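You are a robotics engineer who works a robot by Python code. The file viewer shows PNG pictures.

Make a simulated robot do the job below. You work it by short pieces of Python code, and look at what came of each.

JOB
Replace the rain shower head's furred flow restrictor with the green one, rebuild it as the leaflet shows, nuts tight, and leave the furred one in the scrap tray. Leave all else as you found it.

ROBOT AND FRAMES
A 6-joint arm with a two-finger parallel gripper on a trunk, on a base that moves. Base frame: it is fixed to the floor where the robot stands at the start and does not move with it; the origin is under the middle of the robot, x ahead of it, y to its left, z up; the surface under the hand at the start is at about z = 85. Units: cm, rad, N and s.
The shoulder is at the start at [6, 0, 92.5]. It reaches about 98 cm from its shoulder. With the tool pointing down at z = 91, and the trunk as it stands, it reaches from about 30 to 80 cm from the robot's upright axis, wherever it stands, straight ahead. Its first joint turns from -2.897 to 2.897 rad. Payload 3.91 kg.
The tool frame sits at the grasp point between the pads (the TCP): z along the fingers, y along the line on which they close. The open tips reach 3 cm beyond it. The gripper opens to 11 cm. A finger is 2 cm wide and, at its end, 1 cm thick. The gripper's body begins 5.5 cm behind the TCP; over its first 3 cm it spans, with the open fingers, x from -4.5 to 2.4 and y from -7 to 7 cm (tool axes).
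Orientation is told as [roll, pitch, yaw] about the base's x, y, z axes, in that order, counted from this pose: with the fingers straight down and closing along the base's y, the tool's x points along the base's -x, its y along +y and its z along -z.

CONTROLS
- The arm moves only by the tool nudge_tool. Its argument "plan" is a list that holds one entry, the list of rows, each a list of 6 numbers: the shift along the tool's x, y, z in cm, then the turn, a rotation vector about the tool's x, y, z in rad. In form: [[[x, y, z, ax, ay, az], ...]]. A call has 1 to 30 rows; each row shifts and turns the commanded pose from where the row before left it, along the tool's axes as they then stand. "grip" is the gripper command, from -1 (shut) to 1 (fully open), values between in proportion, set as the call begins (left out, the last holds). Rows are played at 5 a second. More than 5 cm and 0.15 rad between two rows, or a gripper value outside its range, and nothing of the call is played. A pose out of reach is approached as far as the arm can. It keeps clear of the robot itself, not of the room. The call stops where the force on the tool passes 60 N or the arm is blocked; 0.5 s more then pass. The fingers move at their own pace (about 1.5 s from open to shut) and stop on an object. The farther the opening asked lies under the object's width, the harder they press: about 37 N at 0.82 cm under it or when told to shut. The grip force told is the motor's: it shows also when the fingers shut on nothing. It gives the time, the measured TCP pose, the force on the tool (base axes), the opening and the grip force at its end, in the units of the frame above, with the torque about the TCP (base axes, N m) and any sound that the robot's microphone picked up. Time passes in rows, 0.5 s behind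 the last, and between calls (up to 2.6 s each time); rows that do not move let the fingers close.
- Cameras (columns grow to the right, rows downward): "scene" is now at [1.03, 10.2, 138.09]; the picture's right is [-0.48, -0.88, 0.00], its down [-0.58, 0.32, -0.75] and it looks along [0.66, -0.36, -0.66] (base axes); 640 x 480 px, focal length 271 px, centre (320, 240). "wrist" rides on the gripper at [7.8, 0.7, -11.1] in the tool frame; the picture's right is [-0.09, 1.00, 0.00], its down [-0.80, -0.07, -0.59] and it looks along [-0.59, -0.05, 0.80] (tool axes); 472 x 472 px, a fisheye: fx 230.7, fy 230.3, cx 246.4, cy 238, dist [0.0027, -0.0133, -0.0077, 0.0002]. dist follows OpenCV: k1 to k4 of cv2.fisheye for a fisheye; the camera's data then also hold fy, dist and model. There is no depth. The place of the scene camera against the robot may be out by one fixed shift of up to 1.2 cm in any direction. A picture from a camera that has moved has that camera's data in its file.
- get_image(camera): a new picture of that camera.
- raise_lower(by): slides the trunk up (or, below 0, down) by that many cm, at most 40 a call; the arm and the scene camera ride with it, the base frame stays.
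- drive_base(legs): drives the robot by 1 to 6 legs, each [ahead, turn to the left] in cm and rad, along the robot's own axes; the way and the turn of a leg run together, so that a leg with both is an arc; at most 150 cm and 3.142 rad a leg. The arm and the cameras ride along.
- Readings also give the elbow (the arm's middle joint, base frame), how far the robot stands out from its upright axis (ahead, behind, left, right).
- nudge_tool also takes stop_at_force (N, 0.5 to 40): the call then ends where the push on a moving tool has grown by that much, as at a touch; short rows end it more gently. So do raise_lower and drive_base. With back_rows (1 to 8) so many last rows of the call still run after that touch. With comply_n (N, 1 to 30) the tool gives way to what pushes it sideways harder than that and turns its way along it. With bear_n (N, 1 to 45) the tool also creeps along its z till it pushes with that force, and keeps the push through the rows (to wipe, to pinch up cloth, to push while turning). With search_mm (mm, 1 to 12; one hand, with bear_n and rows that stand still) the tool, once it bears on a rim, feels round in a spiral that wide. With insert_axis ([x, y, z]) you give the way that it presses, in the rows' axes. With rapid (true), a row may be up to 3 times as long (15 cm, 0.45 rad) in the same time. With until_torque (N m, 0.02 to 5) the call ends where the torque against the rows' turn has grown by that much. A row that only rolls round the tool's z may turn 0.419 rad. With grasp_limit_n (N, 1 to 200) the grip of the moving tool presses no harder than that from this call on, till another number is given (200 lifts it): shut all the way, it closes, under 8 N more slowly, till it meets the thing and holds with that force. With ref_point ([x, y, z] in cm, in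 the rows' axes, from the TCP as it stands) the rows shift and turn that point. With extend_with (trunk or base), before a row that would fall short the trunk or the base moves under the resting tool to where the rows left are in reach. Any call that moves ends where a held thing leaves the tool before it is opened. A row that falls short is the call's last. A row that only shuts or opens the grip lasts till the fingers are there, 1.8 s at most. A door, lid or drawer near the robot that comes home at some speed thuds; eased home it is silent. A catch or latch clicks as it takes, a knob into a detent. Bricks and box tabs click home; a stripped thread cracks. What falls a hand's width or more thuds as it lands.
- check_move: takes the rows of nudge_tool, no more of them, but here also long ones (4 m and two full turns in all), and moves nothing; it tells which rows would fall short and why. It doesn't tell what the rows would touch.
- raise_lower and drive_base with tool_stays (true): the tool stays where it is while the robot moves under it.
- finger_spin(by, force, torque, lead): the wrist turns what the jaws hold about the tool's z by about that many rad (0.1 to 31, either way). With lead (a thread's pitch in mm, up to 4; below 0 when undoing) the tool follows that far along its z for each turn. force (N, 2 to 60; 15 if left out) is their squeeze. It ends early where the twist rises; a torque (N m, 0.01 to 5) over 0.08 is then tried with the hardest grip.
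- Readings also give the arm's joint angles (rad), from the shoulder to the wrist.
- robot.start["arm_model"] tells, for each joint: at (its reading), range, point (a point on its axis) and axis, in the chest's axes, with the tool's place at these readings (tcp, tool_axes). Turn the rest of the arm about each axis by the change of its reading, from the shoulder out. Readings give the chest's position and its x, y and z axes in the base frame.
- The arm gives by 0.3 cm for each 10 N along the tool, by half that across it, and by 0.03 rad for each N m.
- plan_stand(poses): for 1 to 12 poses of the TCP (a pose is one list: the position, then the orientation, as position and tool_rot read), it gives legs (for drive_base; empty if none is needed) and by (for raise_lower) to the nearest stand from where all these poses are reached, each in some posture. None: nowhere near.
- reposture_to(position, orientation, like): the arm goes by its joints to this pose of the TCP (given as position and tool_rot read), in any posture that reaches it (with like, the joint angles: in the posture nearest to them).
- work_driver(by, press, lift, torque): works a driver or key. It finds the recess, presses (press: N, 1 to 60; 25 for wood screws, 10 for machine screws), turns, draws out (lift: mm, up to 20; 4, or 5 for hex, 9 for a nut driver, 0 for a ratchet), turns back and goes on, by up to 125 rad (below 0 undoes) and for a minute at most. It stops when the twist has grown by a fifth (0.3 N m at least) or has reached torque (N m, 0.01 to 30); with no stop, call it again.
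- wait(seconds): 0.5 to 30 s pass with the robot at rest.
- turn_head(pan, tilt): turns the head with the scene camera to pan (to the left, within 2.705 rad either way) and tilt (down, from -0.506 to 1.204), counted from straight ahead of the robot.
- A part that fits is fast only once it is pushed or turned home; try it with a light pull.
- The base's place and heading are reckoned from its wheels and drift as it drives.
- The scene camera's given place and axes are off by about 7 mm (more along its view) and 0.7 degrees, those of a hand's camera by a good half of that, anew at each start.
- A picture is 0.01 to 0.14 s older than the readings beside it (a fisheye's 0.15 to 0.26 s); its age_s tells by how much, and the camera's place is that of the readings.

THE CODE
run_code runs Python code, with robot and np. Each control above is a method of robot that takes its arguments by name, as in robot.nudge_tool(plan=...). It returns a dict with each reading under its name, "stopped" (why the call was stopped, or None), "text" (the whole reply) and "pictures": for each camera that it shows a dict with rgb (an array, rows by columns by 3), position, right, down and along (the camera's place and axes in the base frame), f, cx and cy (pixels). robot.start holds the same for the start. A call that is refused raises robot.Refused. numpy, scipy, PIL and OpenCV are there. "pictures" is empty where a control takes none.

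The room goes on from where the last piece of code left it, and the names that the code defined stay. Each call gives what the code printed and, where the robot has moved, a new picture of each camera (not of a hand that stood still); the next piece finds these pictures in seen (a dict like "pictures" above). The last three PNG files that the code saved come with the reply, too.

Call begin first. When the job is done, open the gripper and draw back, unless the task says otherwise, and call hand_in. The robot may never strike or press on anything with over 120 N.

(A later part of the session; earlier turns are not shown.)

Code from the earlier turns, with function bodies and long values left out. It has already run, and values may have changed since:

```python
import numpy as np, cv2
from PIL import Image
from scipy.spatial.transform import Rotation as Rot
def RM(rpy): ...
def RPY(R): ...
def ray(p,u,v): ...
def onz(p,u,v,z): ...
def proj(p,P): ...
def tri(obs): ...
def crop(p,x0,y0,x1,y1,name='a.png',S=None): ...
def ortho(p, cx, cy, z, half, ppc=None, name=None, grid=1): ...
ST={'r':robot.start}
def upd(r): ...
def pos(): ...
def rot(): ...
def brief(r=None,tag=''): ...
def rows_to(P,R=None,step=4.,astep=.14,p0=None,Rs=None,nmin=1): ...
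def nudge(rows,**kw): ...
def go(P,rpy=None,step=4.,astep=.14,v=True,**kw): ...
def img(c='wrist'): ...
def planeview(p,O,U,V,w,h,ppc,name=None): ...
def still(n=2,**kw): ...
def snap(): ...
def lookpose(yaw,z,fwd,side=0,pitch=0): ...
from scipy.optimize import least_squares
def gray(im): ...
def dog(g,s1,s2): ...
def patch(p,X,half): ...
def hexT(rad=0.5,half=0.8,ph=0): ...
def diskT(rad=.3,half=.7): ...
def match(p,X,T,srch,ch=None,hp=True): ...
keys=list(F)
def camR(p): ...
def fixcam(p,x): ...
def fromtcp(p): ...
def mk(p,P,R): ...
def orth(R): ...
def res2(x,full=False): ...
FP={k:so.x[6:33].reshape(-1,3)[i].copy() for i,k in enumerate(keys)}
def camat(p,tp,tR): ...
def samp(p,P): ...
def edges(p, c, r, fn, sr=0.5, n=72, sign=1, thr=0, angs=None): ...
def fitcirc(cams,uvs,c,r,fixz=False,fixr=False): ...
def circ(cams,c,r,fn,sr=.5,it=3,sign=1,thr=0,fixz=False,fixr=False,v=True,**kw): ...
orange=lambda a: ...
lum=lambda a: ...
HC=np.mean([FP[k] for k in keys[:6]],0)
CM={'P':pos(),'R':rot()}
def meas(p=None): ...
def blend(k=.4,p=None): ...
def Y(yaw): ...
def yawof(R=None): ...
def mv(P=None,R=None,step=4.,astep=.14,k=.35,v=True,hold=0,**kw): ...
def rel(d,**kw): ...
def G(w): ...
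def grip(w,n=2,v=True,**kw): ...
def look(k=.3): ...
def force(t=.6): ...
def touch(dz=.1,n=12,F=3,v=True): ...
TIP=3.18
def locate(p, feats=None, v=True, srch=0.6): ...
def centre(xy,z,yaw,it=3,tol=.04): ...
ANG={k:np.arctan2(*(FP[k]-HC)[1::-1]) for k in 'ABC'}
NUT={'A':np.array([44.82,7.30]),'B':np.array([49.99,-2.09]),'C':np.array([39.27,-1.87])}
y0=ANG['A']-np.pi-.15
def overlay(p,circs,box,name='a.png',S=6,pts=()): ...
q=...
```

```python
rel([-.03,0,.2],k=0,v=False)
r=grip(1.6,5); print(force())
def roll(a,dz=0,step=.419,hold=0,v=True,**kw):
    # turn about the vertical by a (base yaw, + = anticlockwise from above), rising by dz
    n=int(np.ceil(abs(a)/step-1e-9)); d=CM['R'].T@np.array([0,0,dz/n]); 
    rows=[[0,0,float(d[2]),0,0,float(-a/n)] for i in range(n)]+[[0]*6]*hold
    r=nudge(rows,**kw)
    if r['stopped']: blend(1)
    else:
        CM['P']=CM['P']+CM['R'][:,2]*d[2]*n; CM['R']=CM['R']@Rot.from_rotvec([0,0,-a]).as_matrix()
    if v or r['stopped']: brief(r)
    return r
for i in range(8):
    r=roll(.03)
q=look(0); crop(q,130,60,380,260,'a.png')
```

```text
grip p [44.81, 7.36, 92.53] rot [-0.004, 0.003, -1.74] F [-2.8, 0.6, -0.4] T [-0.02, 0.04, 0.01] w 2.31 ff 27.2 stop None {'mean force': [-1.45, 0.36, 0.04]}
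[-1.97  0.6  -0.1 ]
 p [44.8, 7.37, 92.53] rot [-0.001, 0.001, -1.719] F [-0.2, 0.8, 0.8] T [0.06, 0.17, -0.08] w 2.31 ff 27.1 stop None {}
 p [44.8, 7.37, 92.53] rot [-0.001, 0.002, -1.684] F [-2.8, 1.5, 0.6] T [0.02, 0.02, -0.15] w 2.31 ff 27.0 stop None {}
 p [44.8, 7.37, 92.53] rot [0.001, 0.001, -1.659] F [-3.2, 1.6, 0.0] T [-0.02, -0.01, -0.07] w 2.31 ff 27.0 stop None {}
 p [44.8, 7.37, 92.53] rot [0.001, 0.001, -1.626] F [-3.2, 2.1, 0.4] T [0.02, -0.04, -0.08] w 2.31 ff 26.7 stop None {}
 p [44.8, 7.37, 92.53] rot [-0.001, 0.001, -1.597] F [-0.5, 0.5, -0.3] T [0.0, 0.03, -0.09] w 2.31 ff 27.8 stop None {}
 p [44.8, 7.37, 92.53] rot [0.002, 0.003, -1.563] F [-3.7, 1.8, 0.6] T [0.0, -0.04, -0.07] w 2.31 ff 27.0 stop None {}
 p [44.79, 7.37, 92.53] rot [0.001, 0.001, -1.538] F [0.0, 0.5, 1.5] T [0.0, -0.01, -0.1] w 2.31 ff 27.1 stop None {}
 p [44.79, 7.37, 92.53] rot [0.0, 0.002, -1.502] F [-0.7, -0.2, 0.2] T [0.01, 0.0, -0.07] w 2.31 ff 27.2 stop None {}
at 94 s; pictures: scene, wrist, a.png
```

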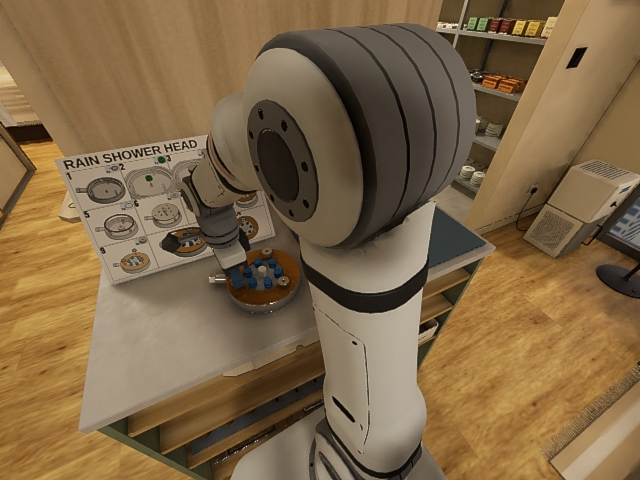

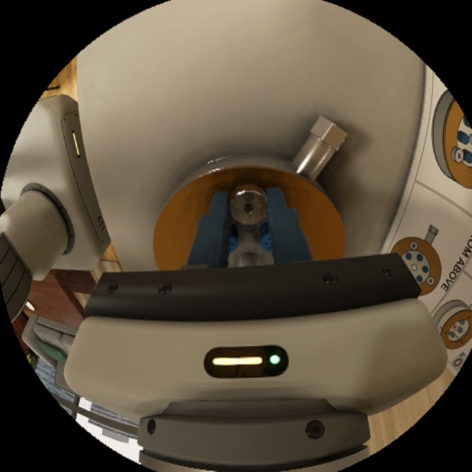

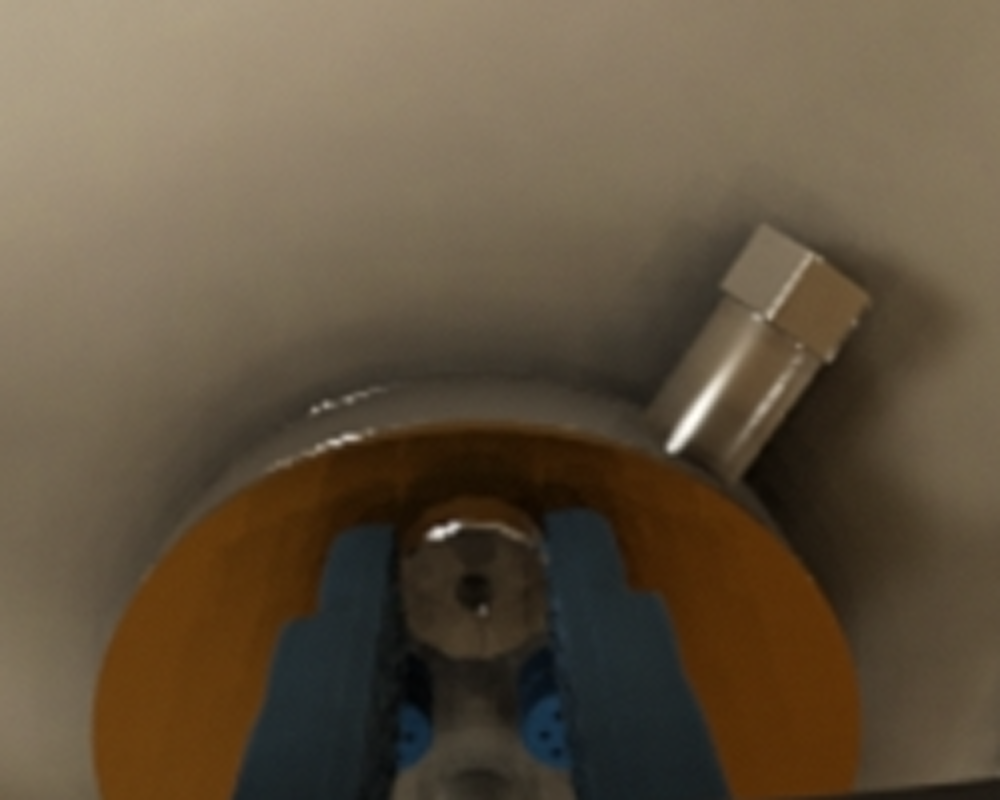

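```python
for i in range(4): r=roll(.15)
for i in range(6): r=roll(.4,dz=.01)
r=roll(ANG['A']+.15-yawof()); print(force())
q=locate(look(0))
overlay(q,[([*NUT['A'],90.2],1.3),([*HC[:2],88.95],8.45)]+[(FP[k],.9) for k in keys[:6]],(120,20,380,260),S=4)
```

```text
p [44.79, 7.36, 92.54] rot [0.004, 0.002, -1.355] F [0.9, -0.4, 0.1] T [-0.01, 0.01, -0.08] w 2.31 ff 27.3 stop None {}
 p [44.8, 7.26, 92.54] rot [0.003, 0.001, -1.204] F [-1.1, -0.6, 1.2] T [-0.03, -0.03, -0.08] w 2.31 ff 27.0 stop None {}
 p [44.8, 7.26, 92.54] rot [0.001, 0.002, -1.052] F [-2.5, 1.9, 1.5] T [-0.01, -0.1, -0.04] w 2.31 ff 27.4 stop None {}
 p [44.8, 7.25, 92.54] rot [0.003, 0.003, -0.902] F [-3.3, 1.8, 0.1] T [-0.04, -0.06, -0.05] w 2.31 ff 27.5 stop None {}
 p [44.8, 7.24, 92.55] rot [0.003, 0.004, -0.501] F [-2.6, 1.4, 0.8] T [0.01, 0.02, -0.03] w 2.31 ff 27.1 stop None {}
 p [44.8, 7.23, 92.55] rot [0.004, 0.002, -0.104] F [-3.6, 2.0, 0.6] T [-0.01, -0.05, -0.03] w 2.31 ff 26.9 stop None {}
 p [44.8, 7.23, 92.56] rot [0.005, -0.001, 0.303] F [-3.5, 2.0, 0.7] T [0.05, 0.06, 0.03] w 2.31 ff 27.4 stop None {}
 p [44.81, 7.22, 92.56] rot [0.003, -0.003, 0.699] F [-1.1, 0.3, 0.6] T [-0.02, 0.03, -0.03] w 2.31 ff 26.7 stop None {}
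 p [44.81, 7.21, 92.57] rot [0.002, -0.003, 1.098] F [0.0, -0.8, 0.6] T [-0.02, 0.03, 0.01] w 2.31 ff 26.9 stop None {}
 p [44.82, 7.21, 92.58] rot [0.003, -0.004, 1.501] F [-3.1, 1.9, 0.2] T [-0.02, -0.02, -0.04] w 2.31 ff 26.8 stop None {}
 p [44.83, 7.22, 92.58] rot [0.002, -0.002, 1.704] F [-0.1, 0.4, -0.5] T [-0.01, -0.06, 0.05] w 2.31 ff 26.9 stop None {}
[-0.73 -0.13 -0.42]
loc 6 d [ 0.012 -0.013 -0.042  0.001  0.    -0.001] res 0.09 tp [44.87  7.21 92.58]
at 102 s; pictures: scene, wrist, a.png
```

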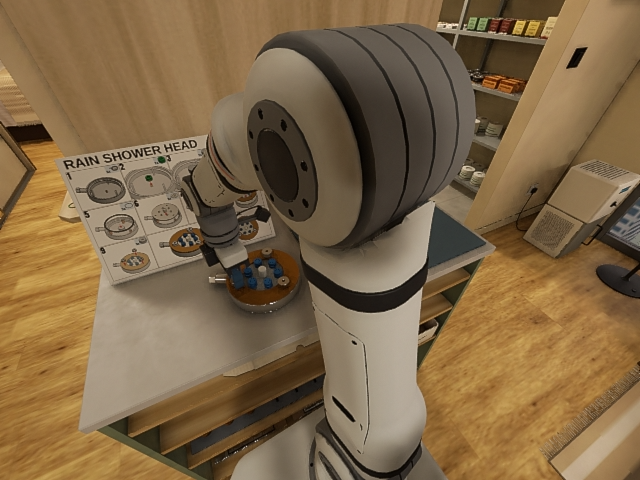

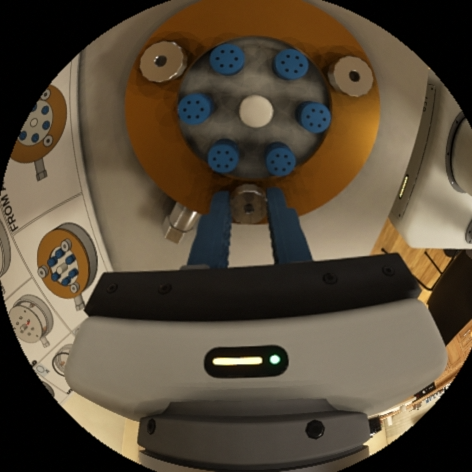

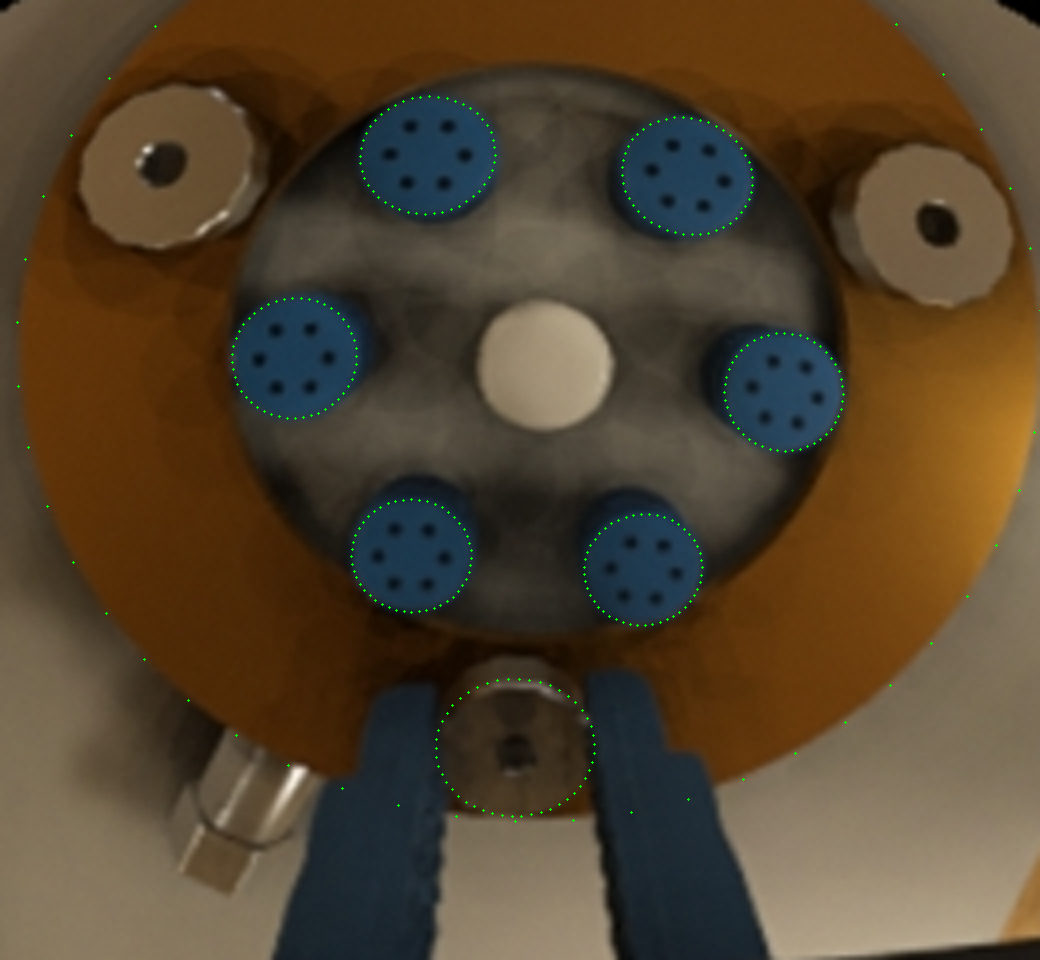

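```python
STK=7*np.pi/6
def pulltest(mx=.45,F=2.0):
    z0=CM['P'][2]; f0=force(); log=[]
    while CM['P'][2]-z0<mx-1e-6:
        rel([0,0,.15 if not log else .075],k=0,v=False); f=force(); log.append(round(float(f[2]),1))
        if f[2]<-F:
            rel([0,0,z0-CM['P'][2]],k=0,v=False); return False,f0,log
    return True,f0,log
def regrip(a,wopen=3.3,wshut=1.6,lift=1.3):
    grip(wopen,2,v=False)
    rel([0,0,lift],k=0,v=False)
    roll(a,v=False)
    rel([0,0,-lift],k=0,v=False,step=.7,hold=1)
    return grip(wshut,3,v=False)
def undo(n,tot,pitch=.1):
    for i in range(n):
        r=regrip(-STK); w=r['width']
        r=roll(STK,dz=pitch*STK/2/np.pi,v=False,step=.35); tot+=STK
        if r['stopped']: return tot,None
        off,f0,log=pulltest()
        print('turns %.2f'%(tot/2/np.pi),'w',w,ST['r']['width'],'z',CM['P'][2].round(2),pos(),'f',f0,log)
        if off: return tot,True
    return tot,False
roll(.1)
print(pulltest())
totA,off=undo(4,3.55)
q=locate(look(0))
overlay(q,[([*NUT['A'],90.2],1.3),([*HC[:2],88.95],8.45)]+[(FP[k],.9) for k in keys[:6]],(120,20,380,260),S=4)
```

```text
p [44.83, 7.22, 92.58] rot [0.002, -0.001, 1.797] F [-0.5, 0.4, 0.5] T [-0.01, 0.0, -0.01] w 2.31 ff 26.7 stop None {}
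(False, array([-0.54, -0.26,  0.1 ]), [-6.1])
turns 1.15 w 2.49 2.49 z 92.62 [44.76  7.18 92.71] f [-1.58 -2.84  0.06] [-2.6]
turns 1.73 w 2.48 2.47 z 92.68 [44.76  7.28 92.77] f [ 0.38 -0.47  0.69] [-5.5]
turns 2.32 w 2.32 2.31 z 92.73 [44.69  7.21 92.81] f [-1.74 -2.54  0.08] [-3.1]
turns 2.90 w 2.47 2.47 z 92.79 [44.77  7.27 92.85] f [-1.37 -2.61 -0.37] [-3.1]
loc 6 d [ 0.074 -0.045  0.021  0.     0.     0.001] res 0.11 tp [44.89  7.19 92.94]
at 147 s; pictures: scene, wrist, a.png
```

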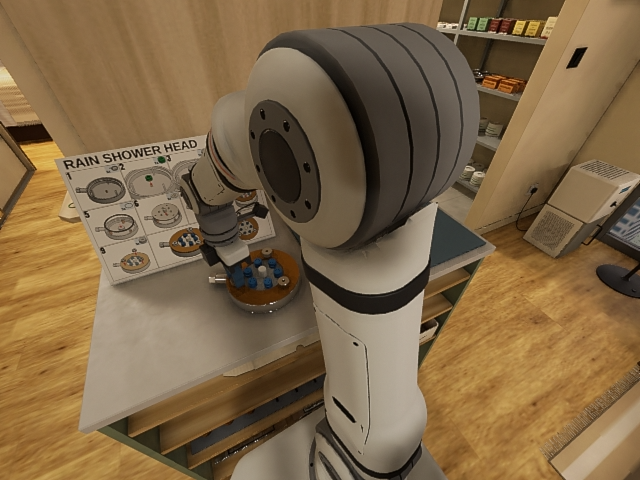

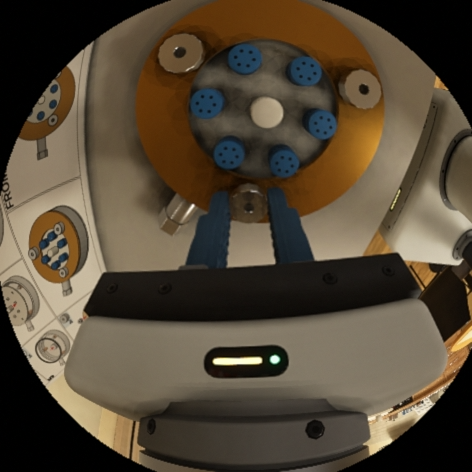

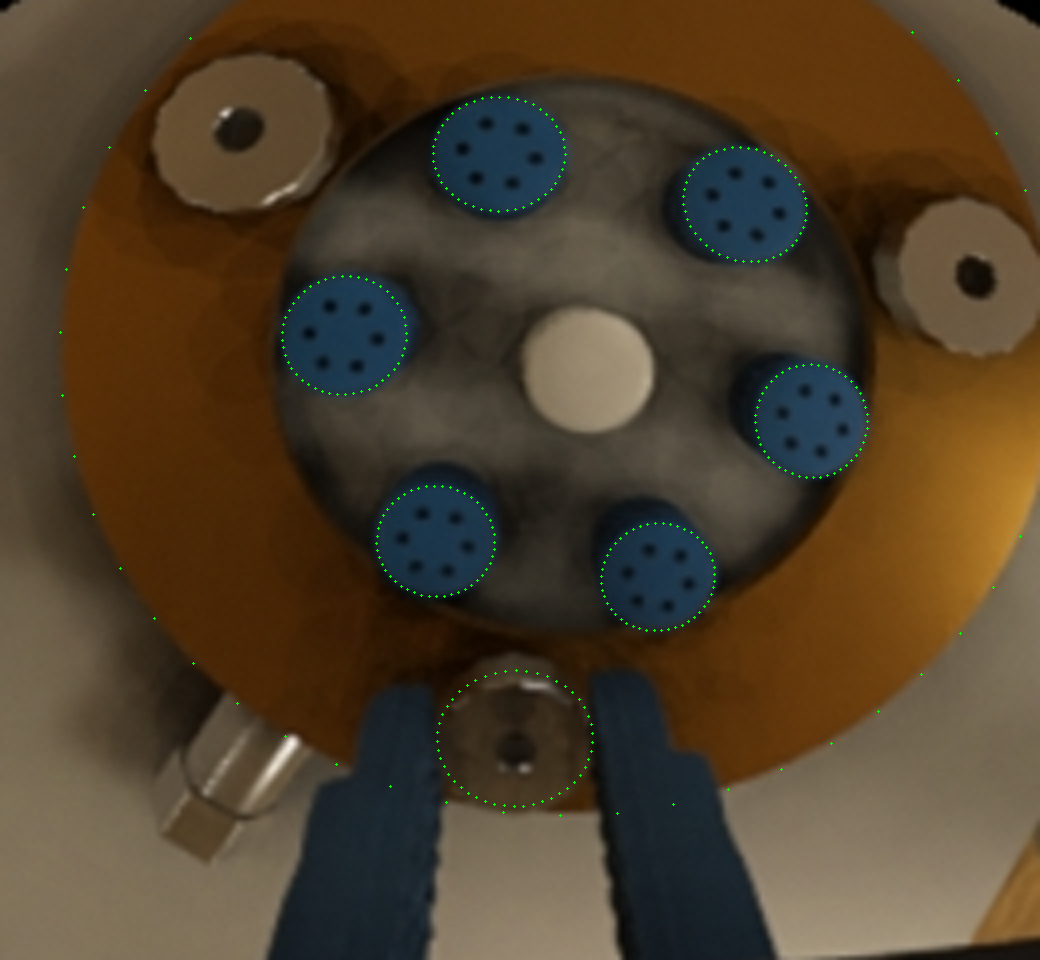

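```python
totA,off=undo(8,totA); print(off)
q=locate(look(0))
overlay(q,[([*NUT['A'],90.2],1.3),([*HC[:2],88.95],8.45)]+[(FP[k],.9) for k in keys[:6]],(120,20,380,260),S=4)
```

```text
turns 3.48 w 2.44 2.44 z 92.85 [44.8   7.29 93.2 ] f [-1.09 -0.19 -0.1 ] [-5.9]
turns 4.07 w 2.3 2.3 z 93.36 [44.83  7.27 93.65] f [ 0.54  0.09 -0.06] [-0.2, -0.5, -0.5, -0.6, -0.5]
True
loc 6 d [ 0.019 -0.052 -0.003  0.     0.    -0.   ] res 0.11 tp [44.91  7.26 93.63]
at 174 s; pictures: scene, wrist, a.png
```

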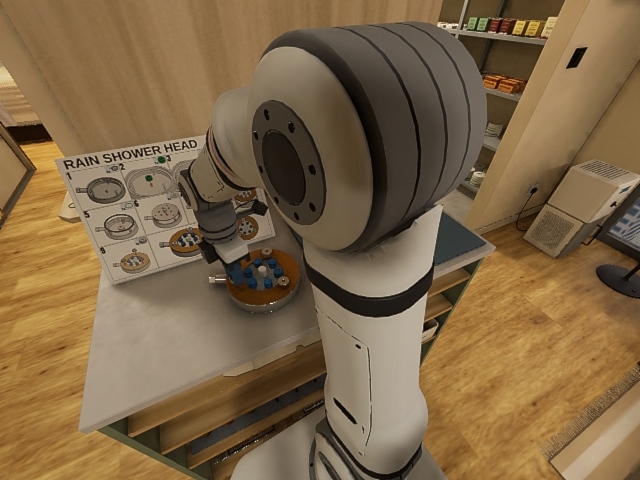

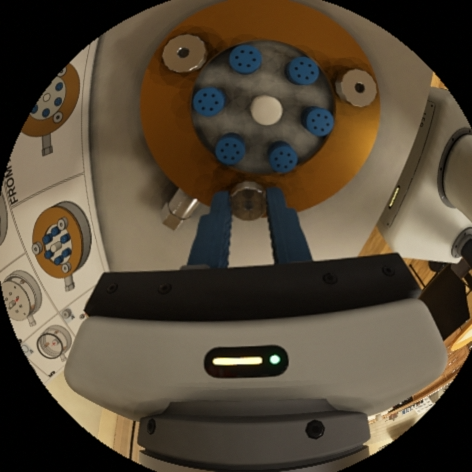

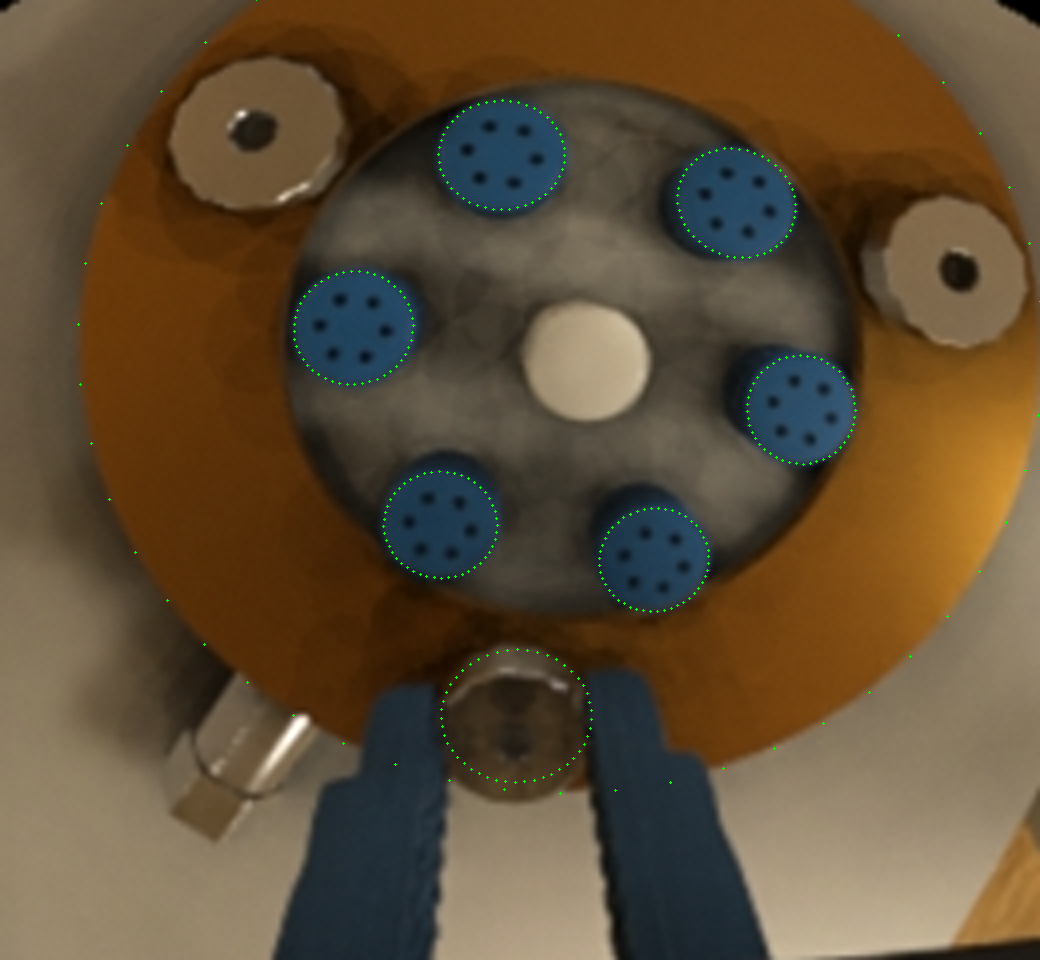

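```python
blend(.8)
rel([0,0,1.5],step=.4); rel([0,0,3],hold=1)
q=locate(look(0)); crop(q,150,40,370,260,'a.png',S=5); SA=q
def setdown(xy,z,yaw=None,ztrav=None,F=1.5,wopen=4,up=5,dz=.08,n=14):
    mv([*xy,ztrav or CM['P'][2]],yaw,v=False)
    mv([*xy,z+1.5],v=False,hold=1,step=3); mv([*xy,z+.35],v=False,hold=1,step=.6)
    f0=force()
    for i in range(n):
        rel([0,0,-dz],v=False,k=0); f=force()
        if f[2]-f0[2]>F: break
    else: print('no touch',pos(),f0,f); return None
    out=dict(P=pos(),cm=CM['P'].copy(),yaw=yawof(),w=ST['r']['width']); print('touch',out,f0,f)
    grip(wopen,3,v=False); rel([0,0,1.5],step=.75,v=False,k=0); rel([0,0,up-1.5],hold=1)
    return out
PARK={}
mv([40,-15,98],0.5)
PARK['A']=setdown([35,-30],89.15,0)
q=look(); crop(q,150,40,370,260,'b.png',S=5)
```

```text
p [44.85, 7.36, 95.28] rot [0.0, -0.003, 1.803] F [0.2, 0.7, -0.6] T [0.01, -0.04, -0.03] w 2.3 ff 32.8 stop None {}
 p [44.88, 7.27, 98.24] rot [-0.001, -0.003, 1.803] F [-0.2, -0.4, 0.1] T [0.01, 0.01, -0.02] w 2.3 ff 32.4 stop None {}
loc 6 d [ 0.052  0.013 -0.118  0.001  0.    -0.   ] res 0.06 tp [44.9   7.28 98.15]
 p [40.06, -15.04, 98.08] rot [0.004, -0.001, 0.499] F [-0.2, -0.4, -0.5] T [-0.04, -0.02, -0.01] w 2.3 ff 32.6 stop None {}
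touch {'P': array([ 35.01, -30.02,  89.71]), 'cm': array([ 35.0035, -30.007 ,  89.4935]), 'yaw': np.float64(0.0011531200906733342), 'w': 2.3} [-0.88  0.03  7.06] [-0.09  0.2   8.98]
 p [34.99, -29.99, 94.44] rot [-0.008, -0.004, 0.001] F [0.4, -0.2, -0.5] T [-0.02, 0.01, 0.01] w 4.0 ff 0.0 stop None {}
at 186 s; pictures: scene, wrist, a.png, b.png
```

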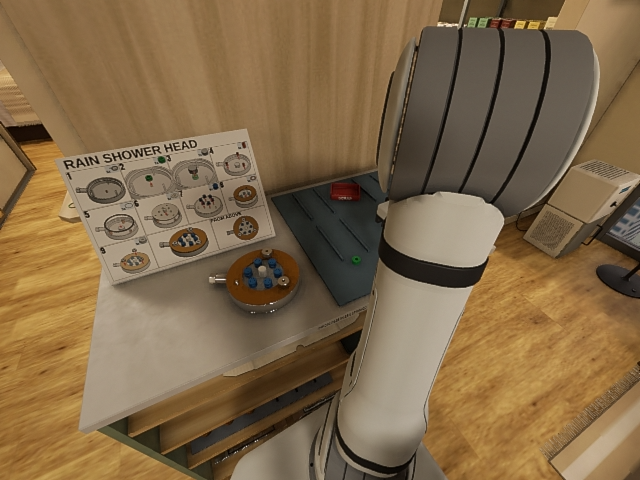

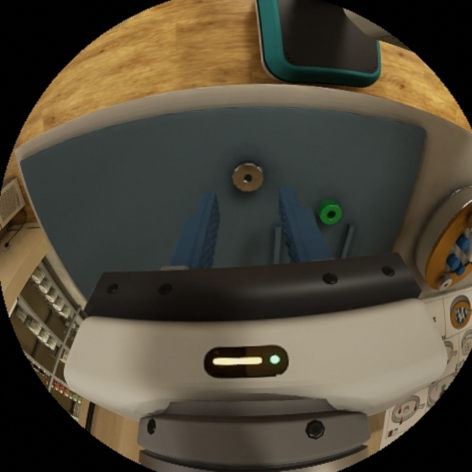

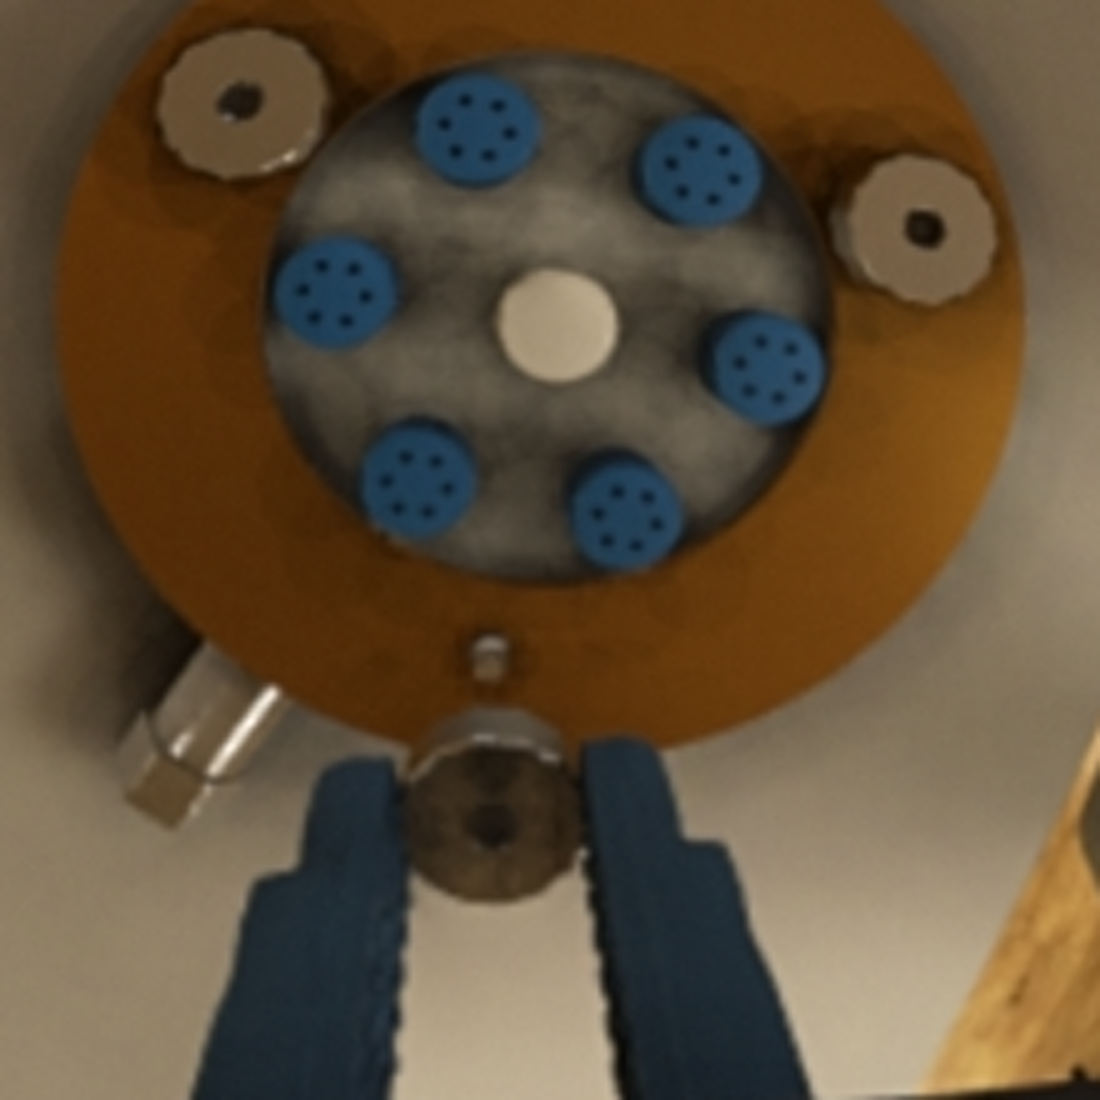

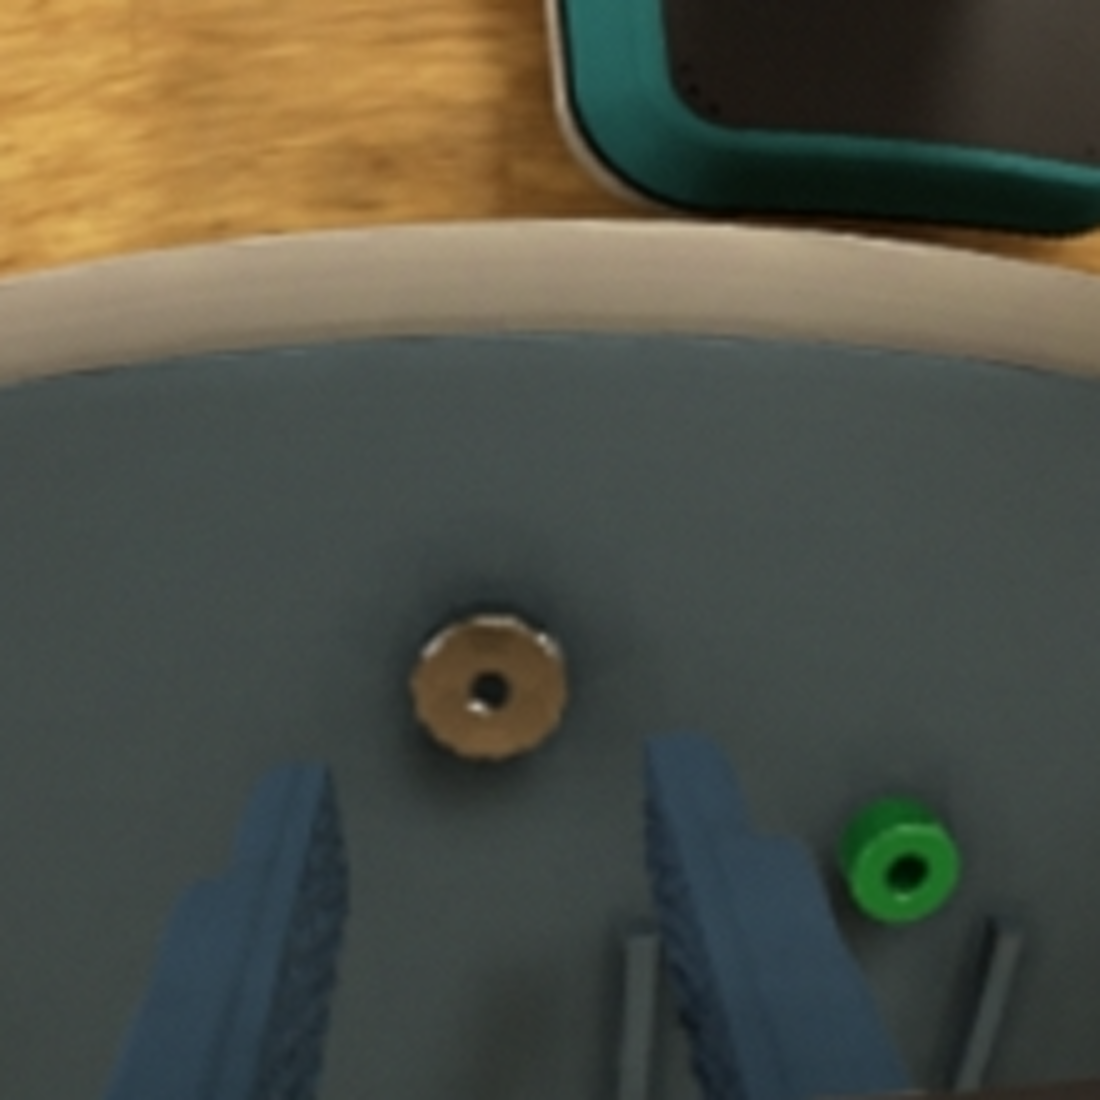

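```python
def setdown(xy,z,yaw=None,ztrav=None,F=1.5,wopen=4,up=5,dz=.1,n=22,pre=.8):
    mv([*xy,ztrav or CM['P'][2]],yaw,v=False)
    mv([*xy,z+2],v=False,hold=1,step=3); f0=force(); mv([*xy,z+pre],v=False,hold=1,step=.6)
    for i in range(n):
        f=force()
        if f[2]-f0[2]>F: break
        rel([0,0,-dz],v=False,k=0)
    else: print('no touch',pos(),f0,f); return None
    out=dict(P=pos(),cm=CM['P'].copy(),yaw=yawof(),w=ST['r']['width']); print('touch',out,f0,f)
    grip(wopen,3,v=False); rel([0,0,1.5],step=.75,v=False,k=0); rel([0,0,up-1.5],hold=1)
    return out
def regrip(a,xy,z,wopen=3.3,wshut=1.6,lift=1.4):
    grip(wopen,2,v=False)
    rel([0,0,lift],k=.5,v=False)
    roll(a,v=False); blend(.4)
    mv([*xy,z],Y(yawof()),k=0,v=False,step=.7,hold=1)
    return grip(wshut,3,v=False)
def undo(n,tot,xy,pitch=.1,z0=92.3):
    for i in range(n):
        r=regrip(-STK,xy,z0+pitch*tot/2/np.pi); w=r['width']
        r=roll(STK,dz=pitch*STK/2/np.pi,v=False,step=.35); tot+=STK
        if r['stopped']: return tot,None
        off,f0,log=pulltest()
        print('turns %.2f'%(tot/2/np.pi),'w',w,ST['r']['width'],'z',CM['P'][2].round(2),pos(),'f',f0,log)
        if off: return tot,True
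    return tot,False
mv([36,-28,98],0,v=False,grip=G(3.5))
yB=ANG['B']-np.radians(20)
mv([*NUT['B'],98],yB,v=False)
q=centre(NUT['B'],94.2,yB,tol=.07)
rel([0,0,92.32-q['tp'][2]],k=0,step=.7,hold=1); print(force())
q=locate(look(0))
r=grip(1.6,4)
for i in range(3): r=roll(.04)
overlay(q,[([*NUT['B'],90.2],1.3),([*HC[:2],88.85],8.45)]+[(FP[k],.9) for k in keys[:6]],(120,20,380,260),S=4)
```

```text
loc 6 d [ 0.03   0.068 -0.022 -0.     0.    -0.001] res 0.08 tp [50.08 -1.98 94.22]
loc 6 d [-0.054  0.125 -0.03  -0.     0.    -0.   ] res 0.07 tp [50.02 -2.03 94.2 ]
 p [50.12, -2.12, 92.31] rot [-0.001, 0.004, -0.897] F [0.2, 0.2, -0.1] T [-0.01, 0.03, -0.01] w 3.52 ff 0.1 stop None {}
[ 0.23 -0.1   0.17]
loc 6 d [-0.104  0.02  -0.055 -0.     0.    -0.   ] res 0.08 tp [50.01 -2.12 92.26]
grip p [50.1, -2.14, 92.29] rot [0.0, 0.005, -0.891] F [0.2, -0.6, -0.1] T [-0.01, -0.05, 0.0] w 2.31 ff 36.0 stop None {'mean force': [-0.64, -0.49, 0.09]}
 p [50.1, -2.14, 92.29] rot [0.0, 0.004, -0.858] F [-1.0, -0.4, 0.7] T [-0.03, 0.05, -0.08] w 2.31 ff 36.5 stop None {}
 p [50.1, -2.14, 92.29] rot [-0.001, 0.002, -0.817] F [-0.1, 0.5, -0.1] T [-0.04, 0.04, -0.15] w 2.31 ff 36.4 stop None {}
 p [50.1, -2.14, 92.29] rot [0.0, 0.004, -0.782] F [1.7, -0.6, 0.9] T [0.06, -0.02, -0.07] w 2.31 ff 36.1 stop None {}
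at 195 s; pictures: scene, wrist, a.png
```

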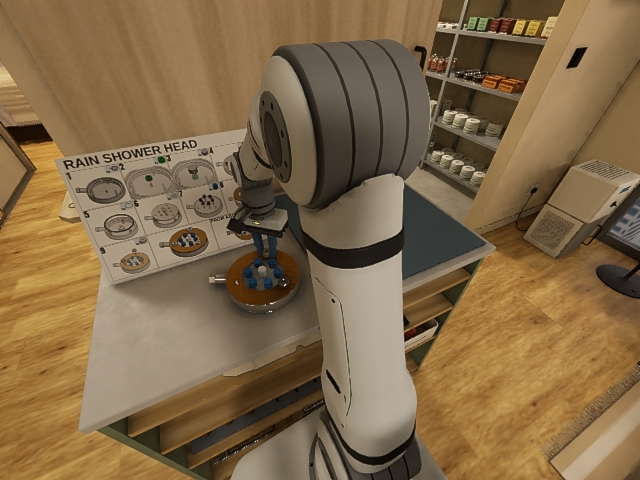

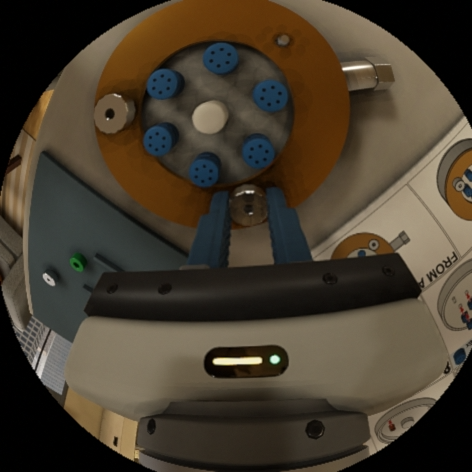

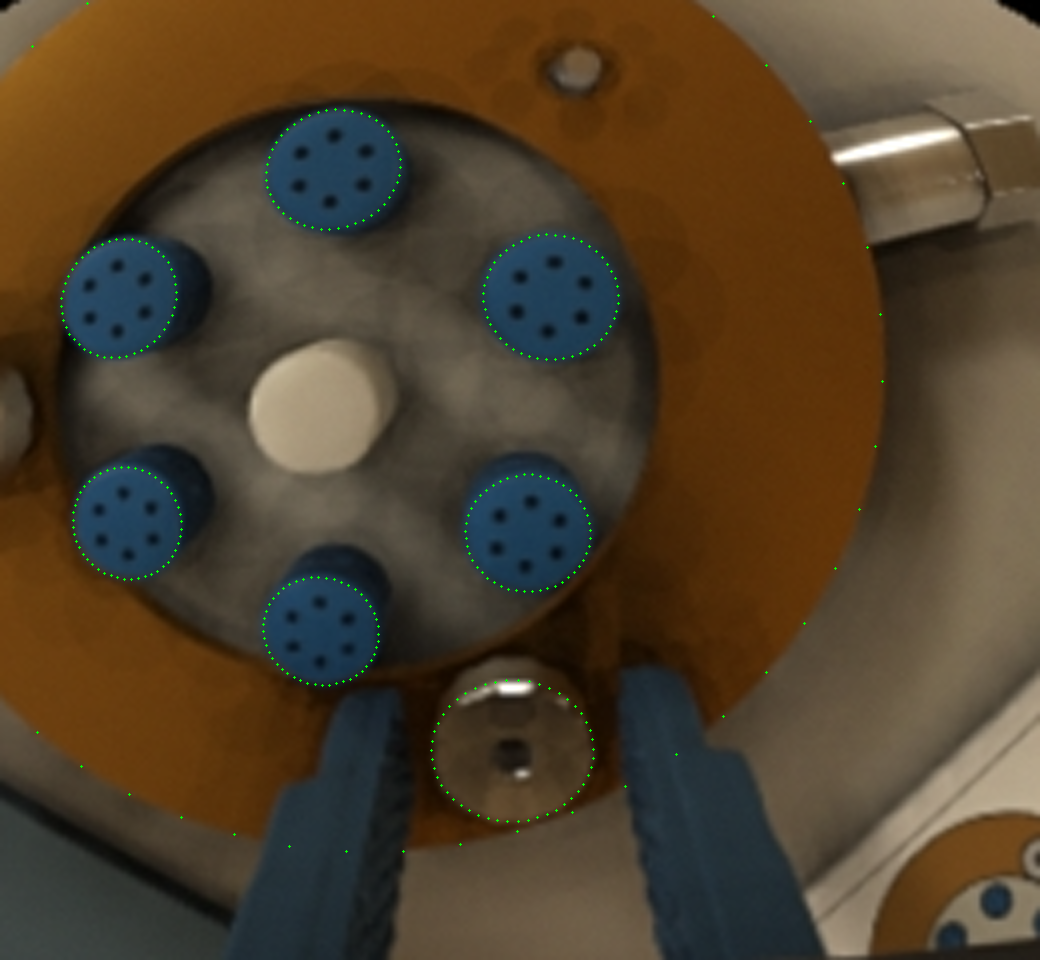

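```python
roll(.5); r=roll(STK-.62,dz=.05,step=.35); print(force())
totB,off=undo(8,STK,NUT['B']+[.06,-.02]); print(off)
q=look(0); crop(q,150,60,370,260,'a.png',S=5)
```

```text
p [50.12, -2.11, 92.3] rot [0.003, 0.002, -0.269] F [1.7, 2.9, 1.1] T [0.01, 0.03, -0.09] w 2.31 ff 36.7 stop None {}
 p [49.89, -2.19, 92.36] rot [0.003, -0.004, 2.773] F [-1.9, 1.9, 0.7] T [0.0, -0.04, 0.0] w 2.31 ff 36.2 stop None {}
[-2.59  1.43 -0.2 ]
turns 1.17 w 2.48 2.48 z 92.42 [50.01 -2.09 92.36] f [ 2.29 -1.83  0.  ] [-2.3]
turns 1.75 w 2.46 2.46 z 92.48 [50.05 -2.16 92.4 ] f [-2.19 -3.12  0.04] [-4.3]
turns 2.33 w 2.32 2.32 z 92.53 [50.01 -2.17 92.59] f [-2.45  1.84  0.2 ] [-2.4]
turns 2.92 w 2.47 2.47 z 92.59 [49.96 -2.02 92.61] f [-4.2   2.01  0.16] [-2.3]
turns 3.50 w 2.46 2.46 z 92.65 [50.03 -2.26 92.7 ] f [-0.89  0.16 -0.07] [-5.9]
turns 4.08 w 2.35 2.35 z 93.16 [49.97 -2.15 93.14] f [-1.    0.19  0.11] [-0.5, -0.4, -0.5, -0.3, -0.3]
True
at 267 s; pictures: scene, wrist, a.png
```

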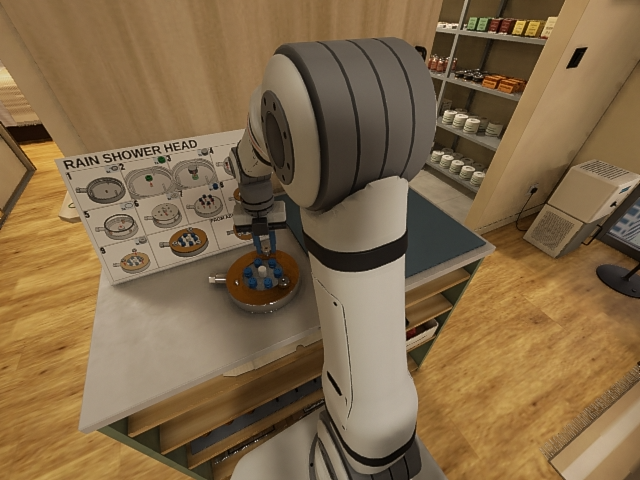

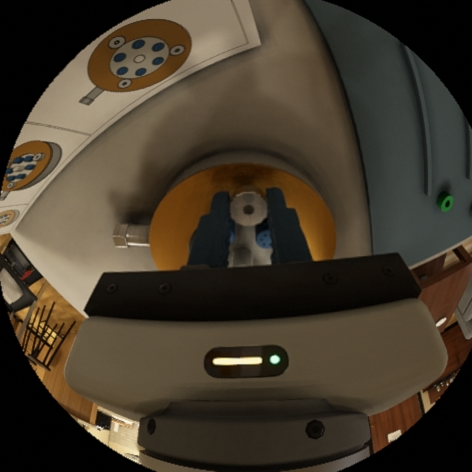

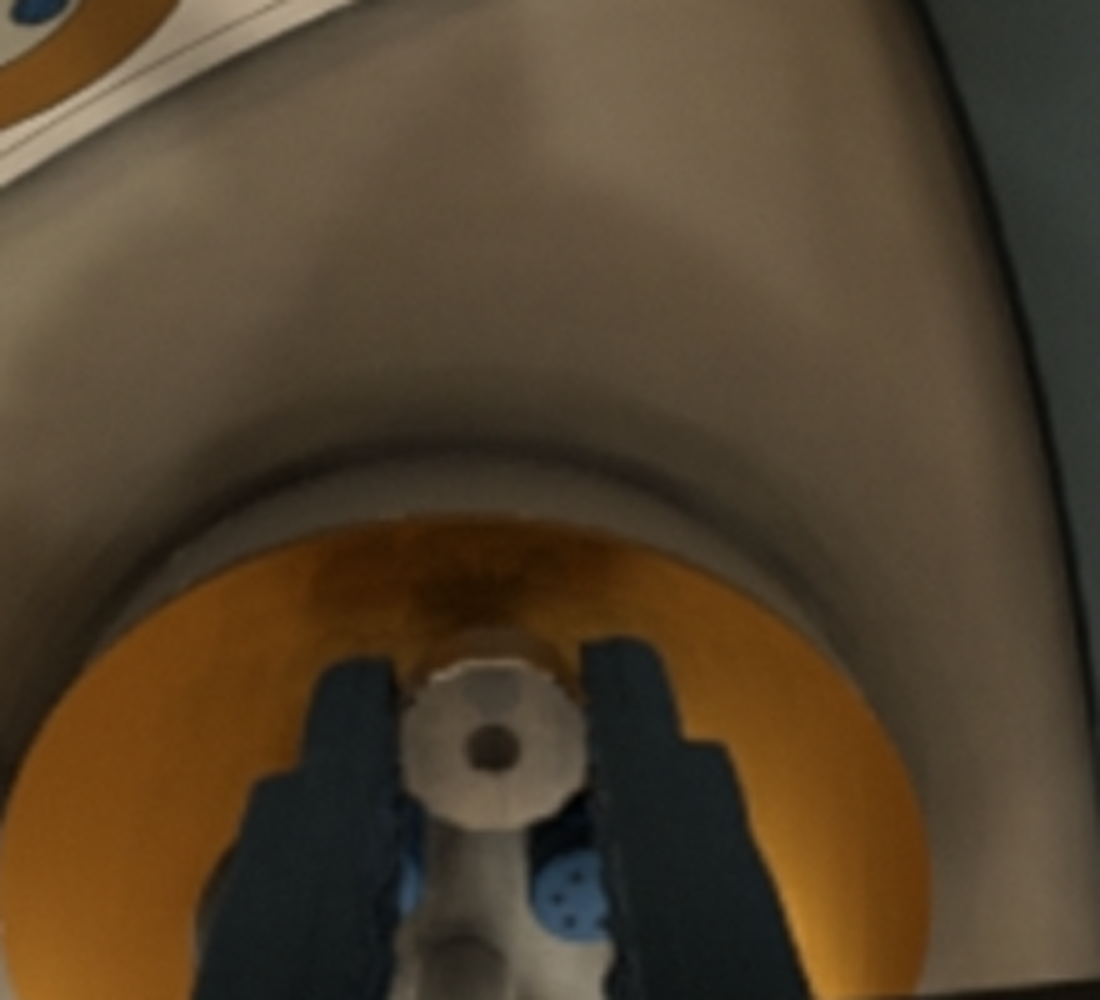

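```python
rel([0,0,1.2],step=.4,v=False); rel([0,0,4],v=False)
mv([44,-12,98],1.3,v=False)
PARK['B']=setdown([35,-37],89.15,0)
mv([36,-34,98],0,v=False,grip=G(3.5))
yC=ANG['C']-np.radians(12)
mv([38,-15,98],-1.4,v=False)
mv([*NUT['C'],98],yC,v=False)
q=centre(NUT['C'],94.2,yC,tol=.07)
rel([0,0,92.32-q['tp'][2]],k=0,step=.7,hold=1); print(force())
q=locate(look(0))
r=grip(1.6,4)
for i in range(3): r=roll(.04)
overlay(q,[([*NUT['C'],90.2],1.3),([*HC[:2],88.85],8.45)]+[(FP[k],.9) for k in keys[:6]],(120,20,380,260),S=4)
```

```text
touch {'P': array([ 35.18, -37.08,  89.33]), 'cm': array([ 35.021 , -37.0035,  89.078 ]), 'yaw': np.float64(0.001155825417298042), 'w': 2.35} [-0.02 -0.37 -0.33] [-0.23  0.32  2.5 ]
 p [35.06, -37.08, 93.97] rot [0.0, -0.004, 0.002] F [-0.3, 0.3, -0.1] T [-0.02, -0.01, 0.03] w 4.03 ff 0.2 stop None {}
loc 6 d [ 0.145  0.098  0.046 -0.     0.001 -0.001] res 0.08 tp [39.5  -1.76 94.26]
loc 6 d [ 0.106  0.223 -0.03  -0.001  0.     0.   ] res 0.11 tp [39.24 -1.82 94.22]
 p [39.1, -1.92, 92.28] rot [-0.003, 0.002, -2.851] F [0.1, -0.2, 0.1] T [0.02, 0.0, 0.01] w 3.52 ff 0.0 stop None {}
[-0.08  0.22  0.37]
loc 6 d [ 0.067  0.058  0.029 -0.     0.001 -0.001] res 0.11 tp [39.18 -1.88 92.31]
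grip p [39.1, -1.93, 92.27] rot [-0.001, 0.002, -2.851] F [1.2, -0.3, 0.0] T [-0.01, -0.04, -0.02] w 2.47 ff 32.2 stop None {'mean force': [0.02, -0.5, 0.02]}
 p [39.1, -1.94, 92.27] rot [-0.002, -0.001, -2.819] F [-0.3, 0.1, 0.5] T [0.03, -0.04, -0.11] w 2.47 ff 31.7 stop None {}
 p [39.1, -1.94, 92.27] rot [-0.001, 0.001, -2.776] F [-0.5, -0.7, 0.7] T [0.0, -0.01, -0.13] w 2.47 ff 31.8 stop None {}
 p [39.1, -1.95, 92.27] rot [-0.003, 0.0, -2.734] F [-0.2, 0.3, 0.7] T [0.01, 0.0, -0.11] w 2.47 ff 31.5 stop None {}
at 300 s; pictures: scene, wrist, a.png
```

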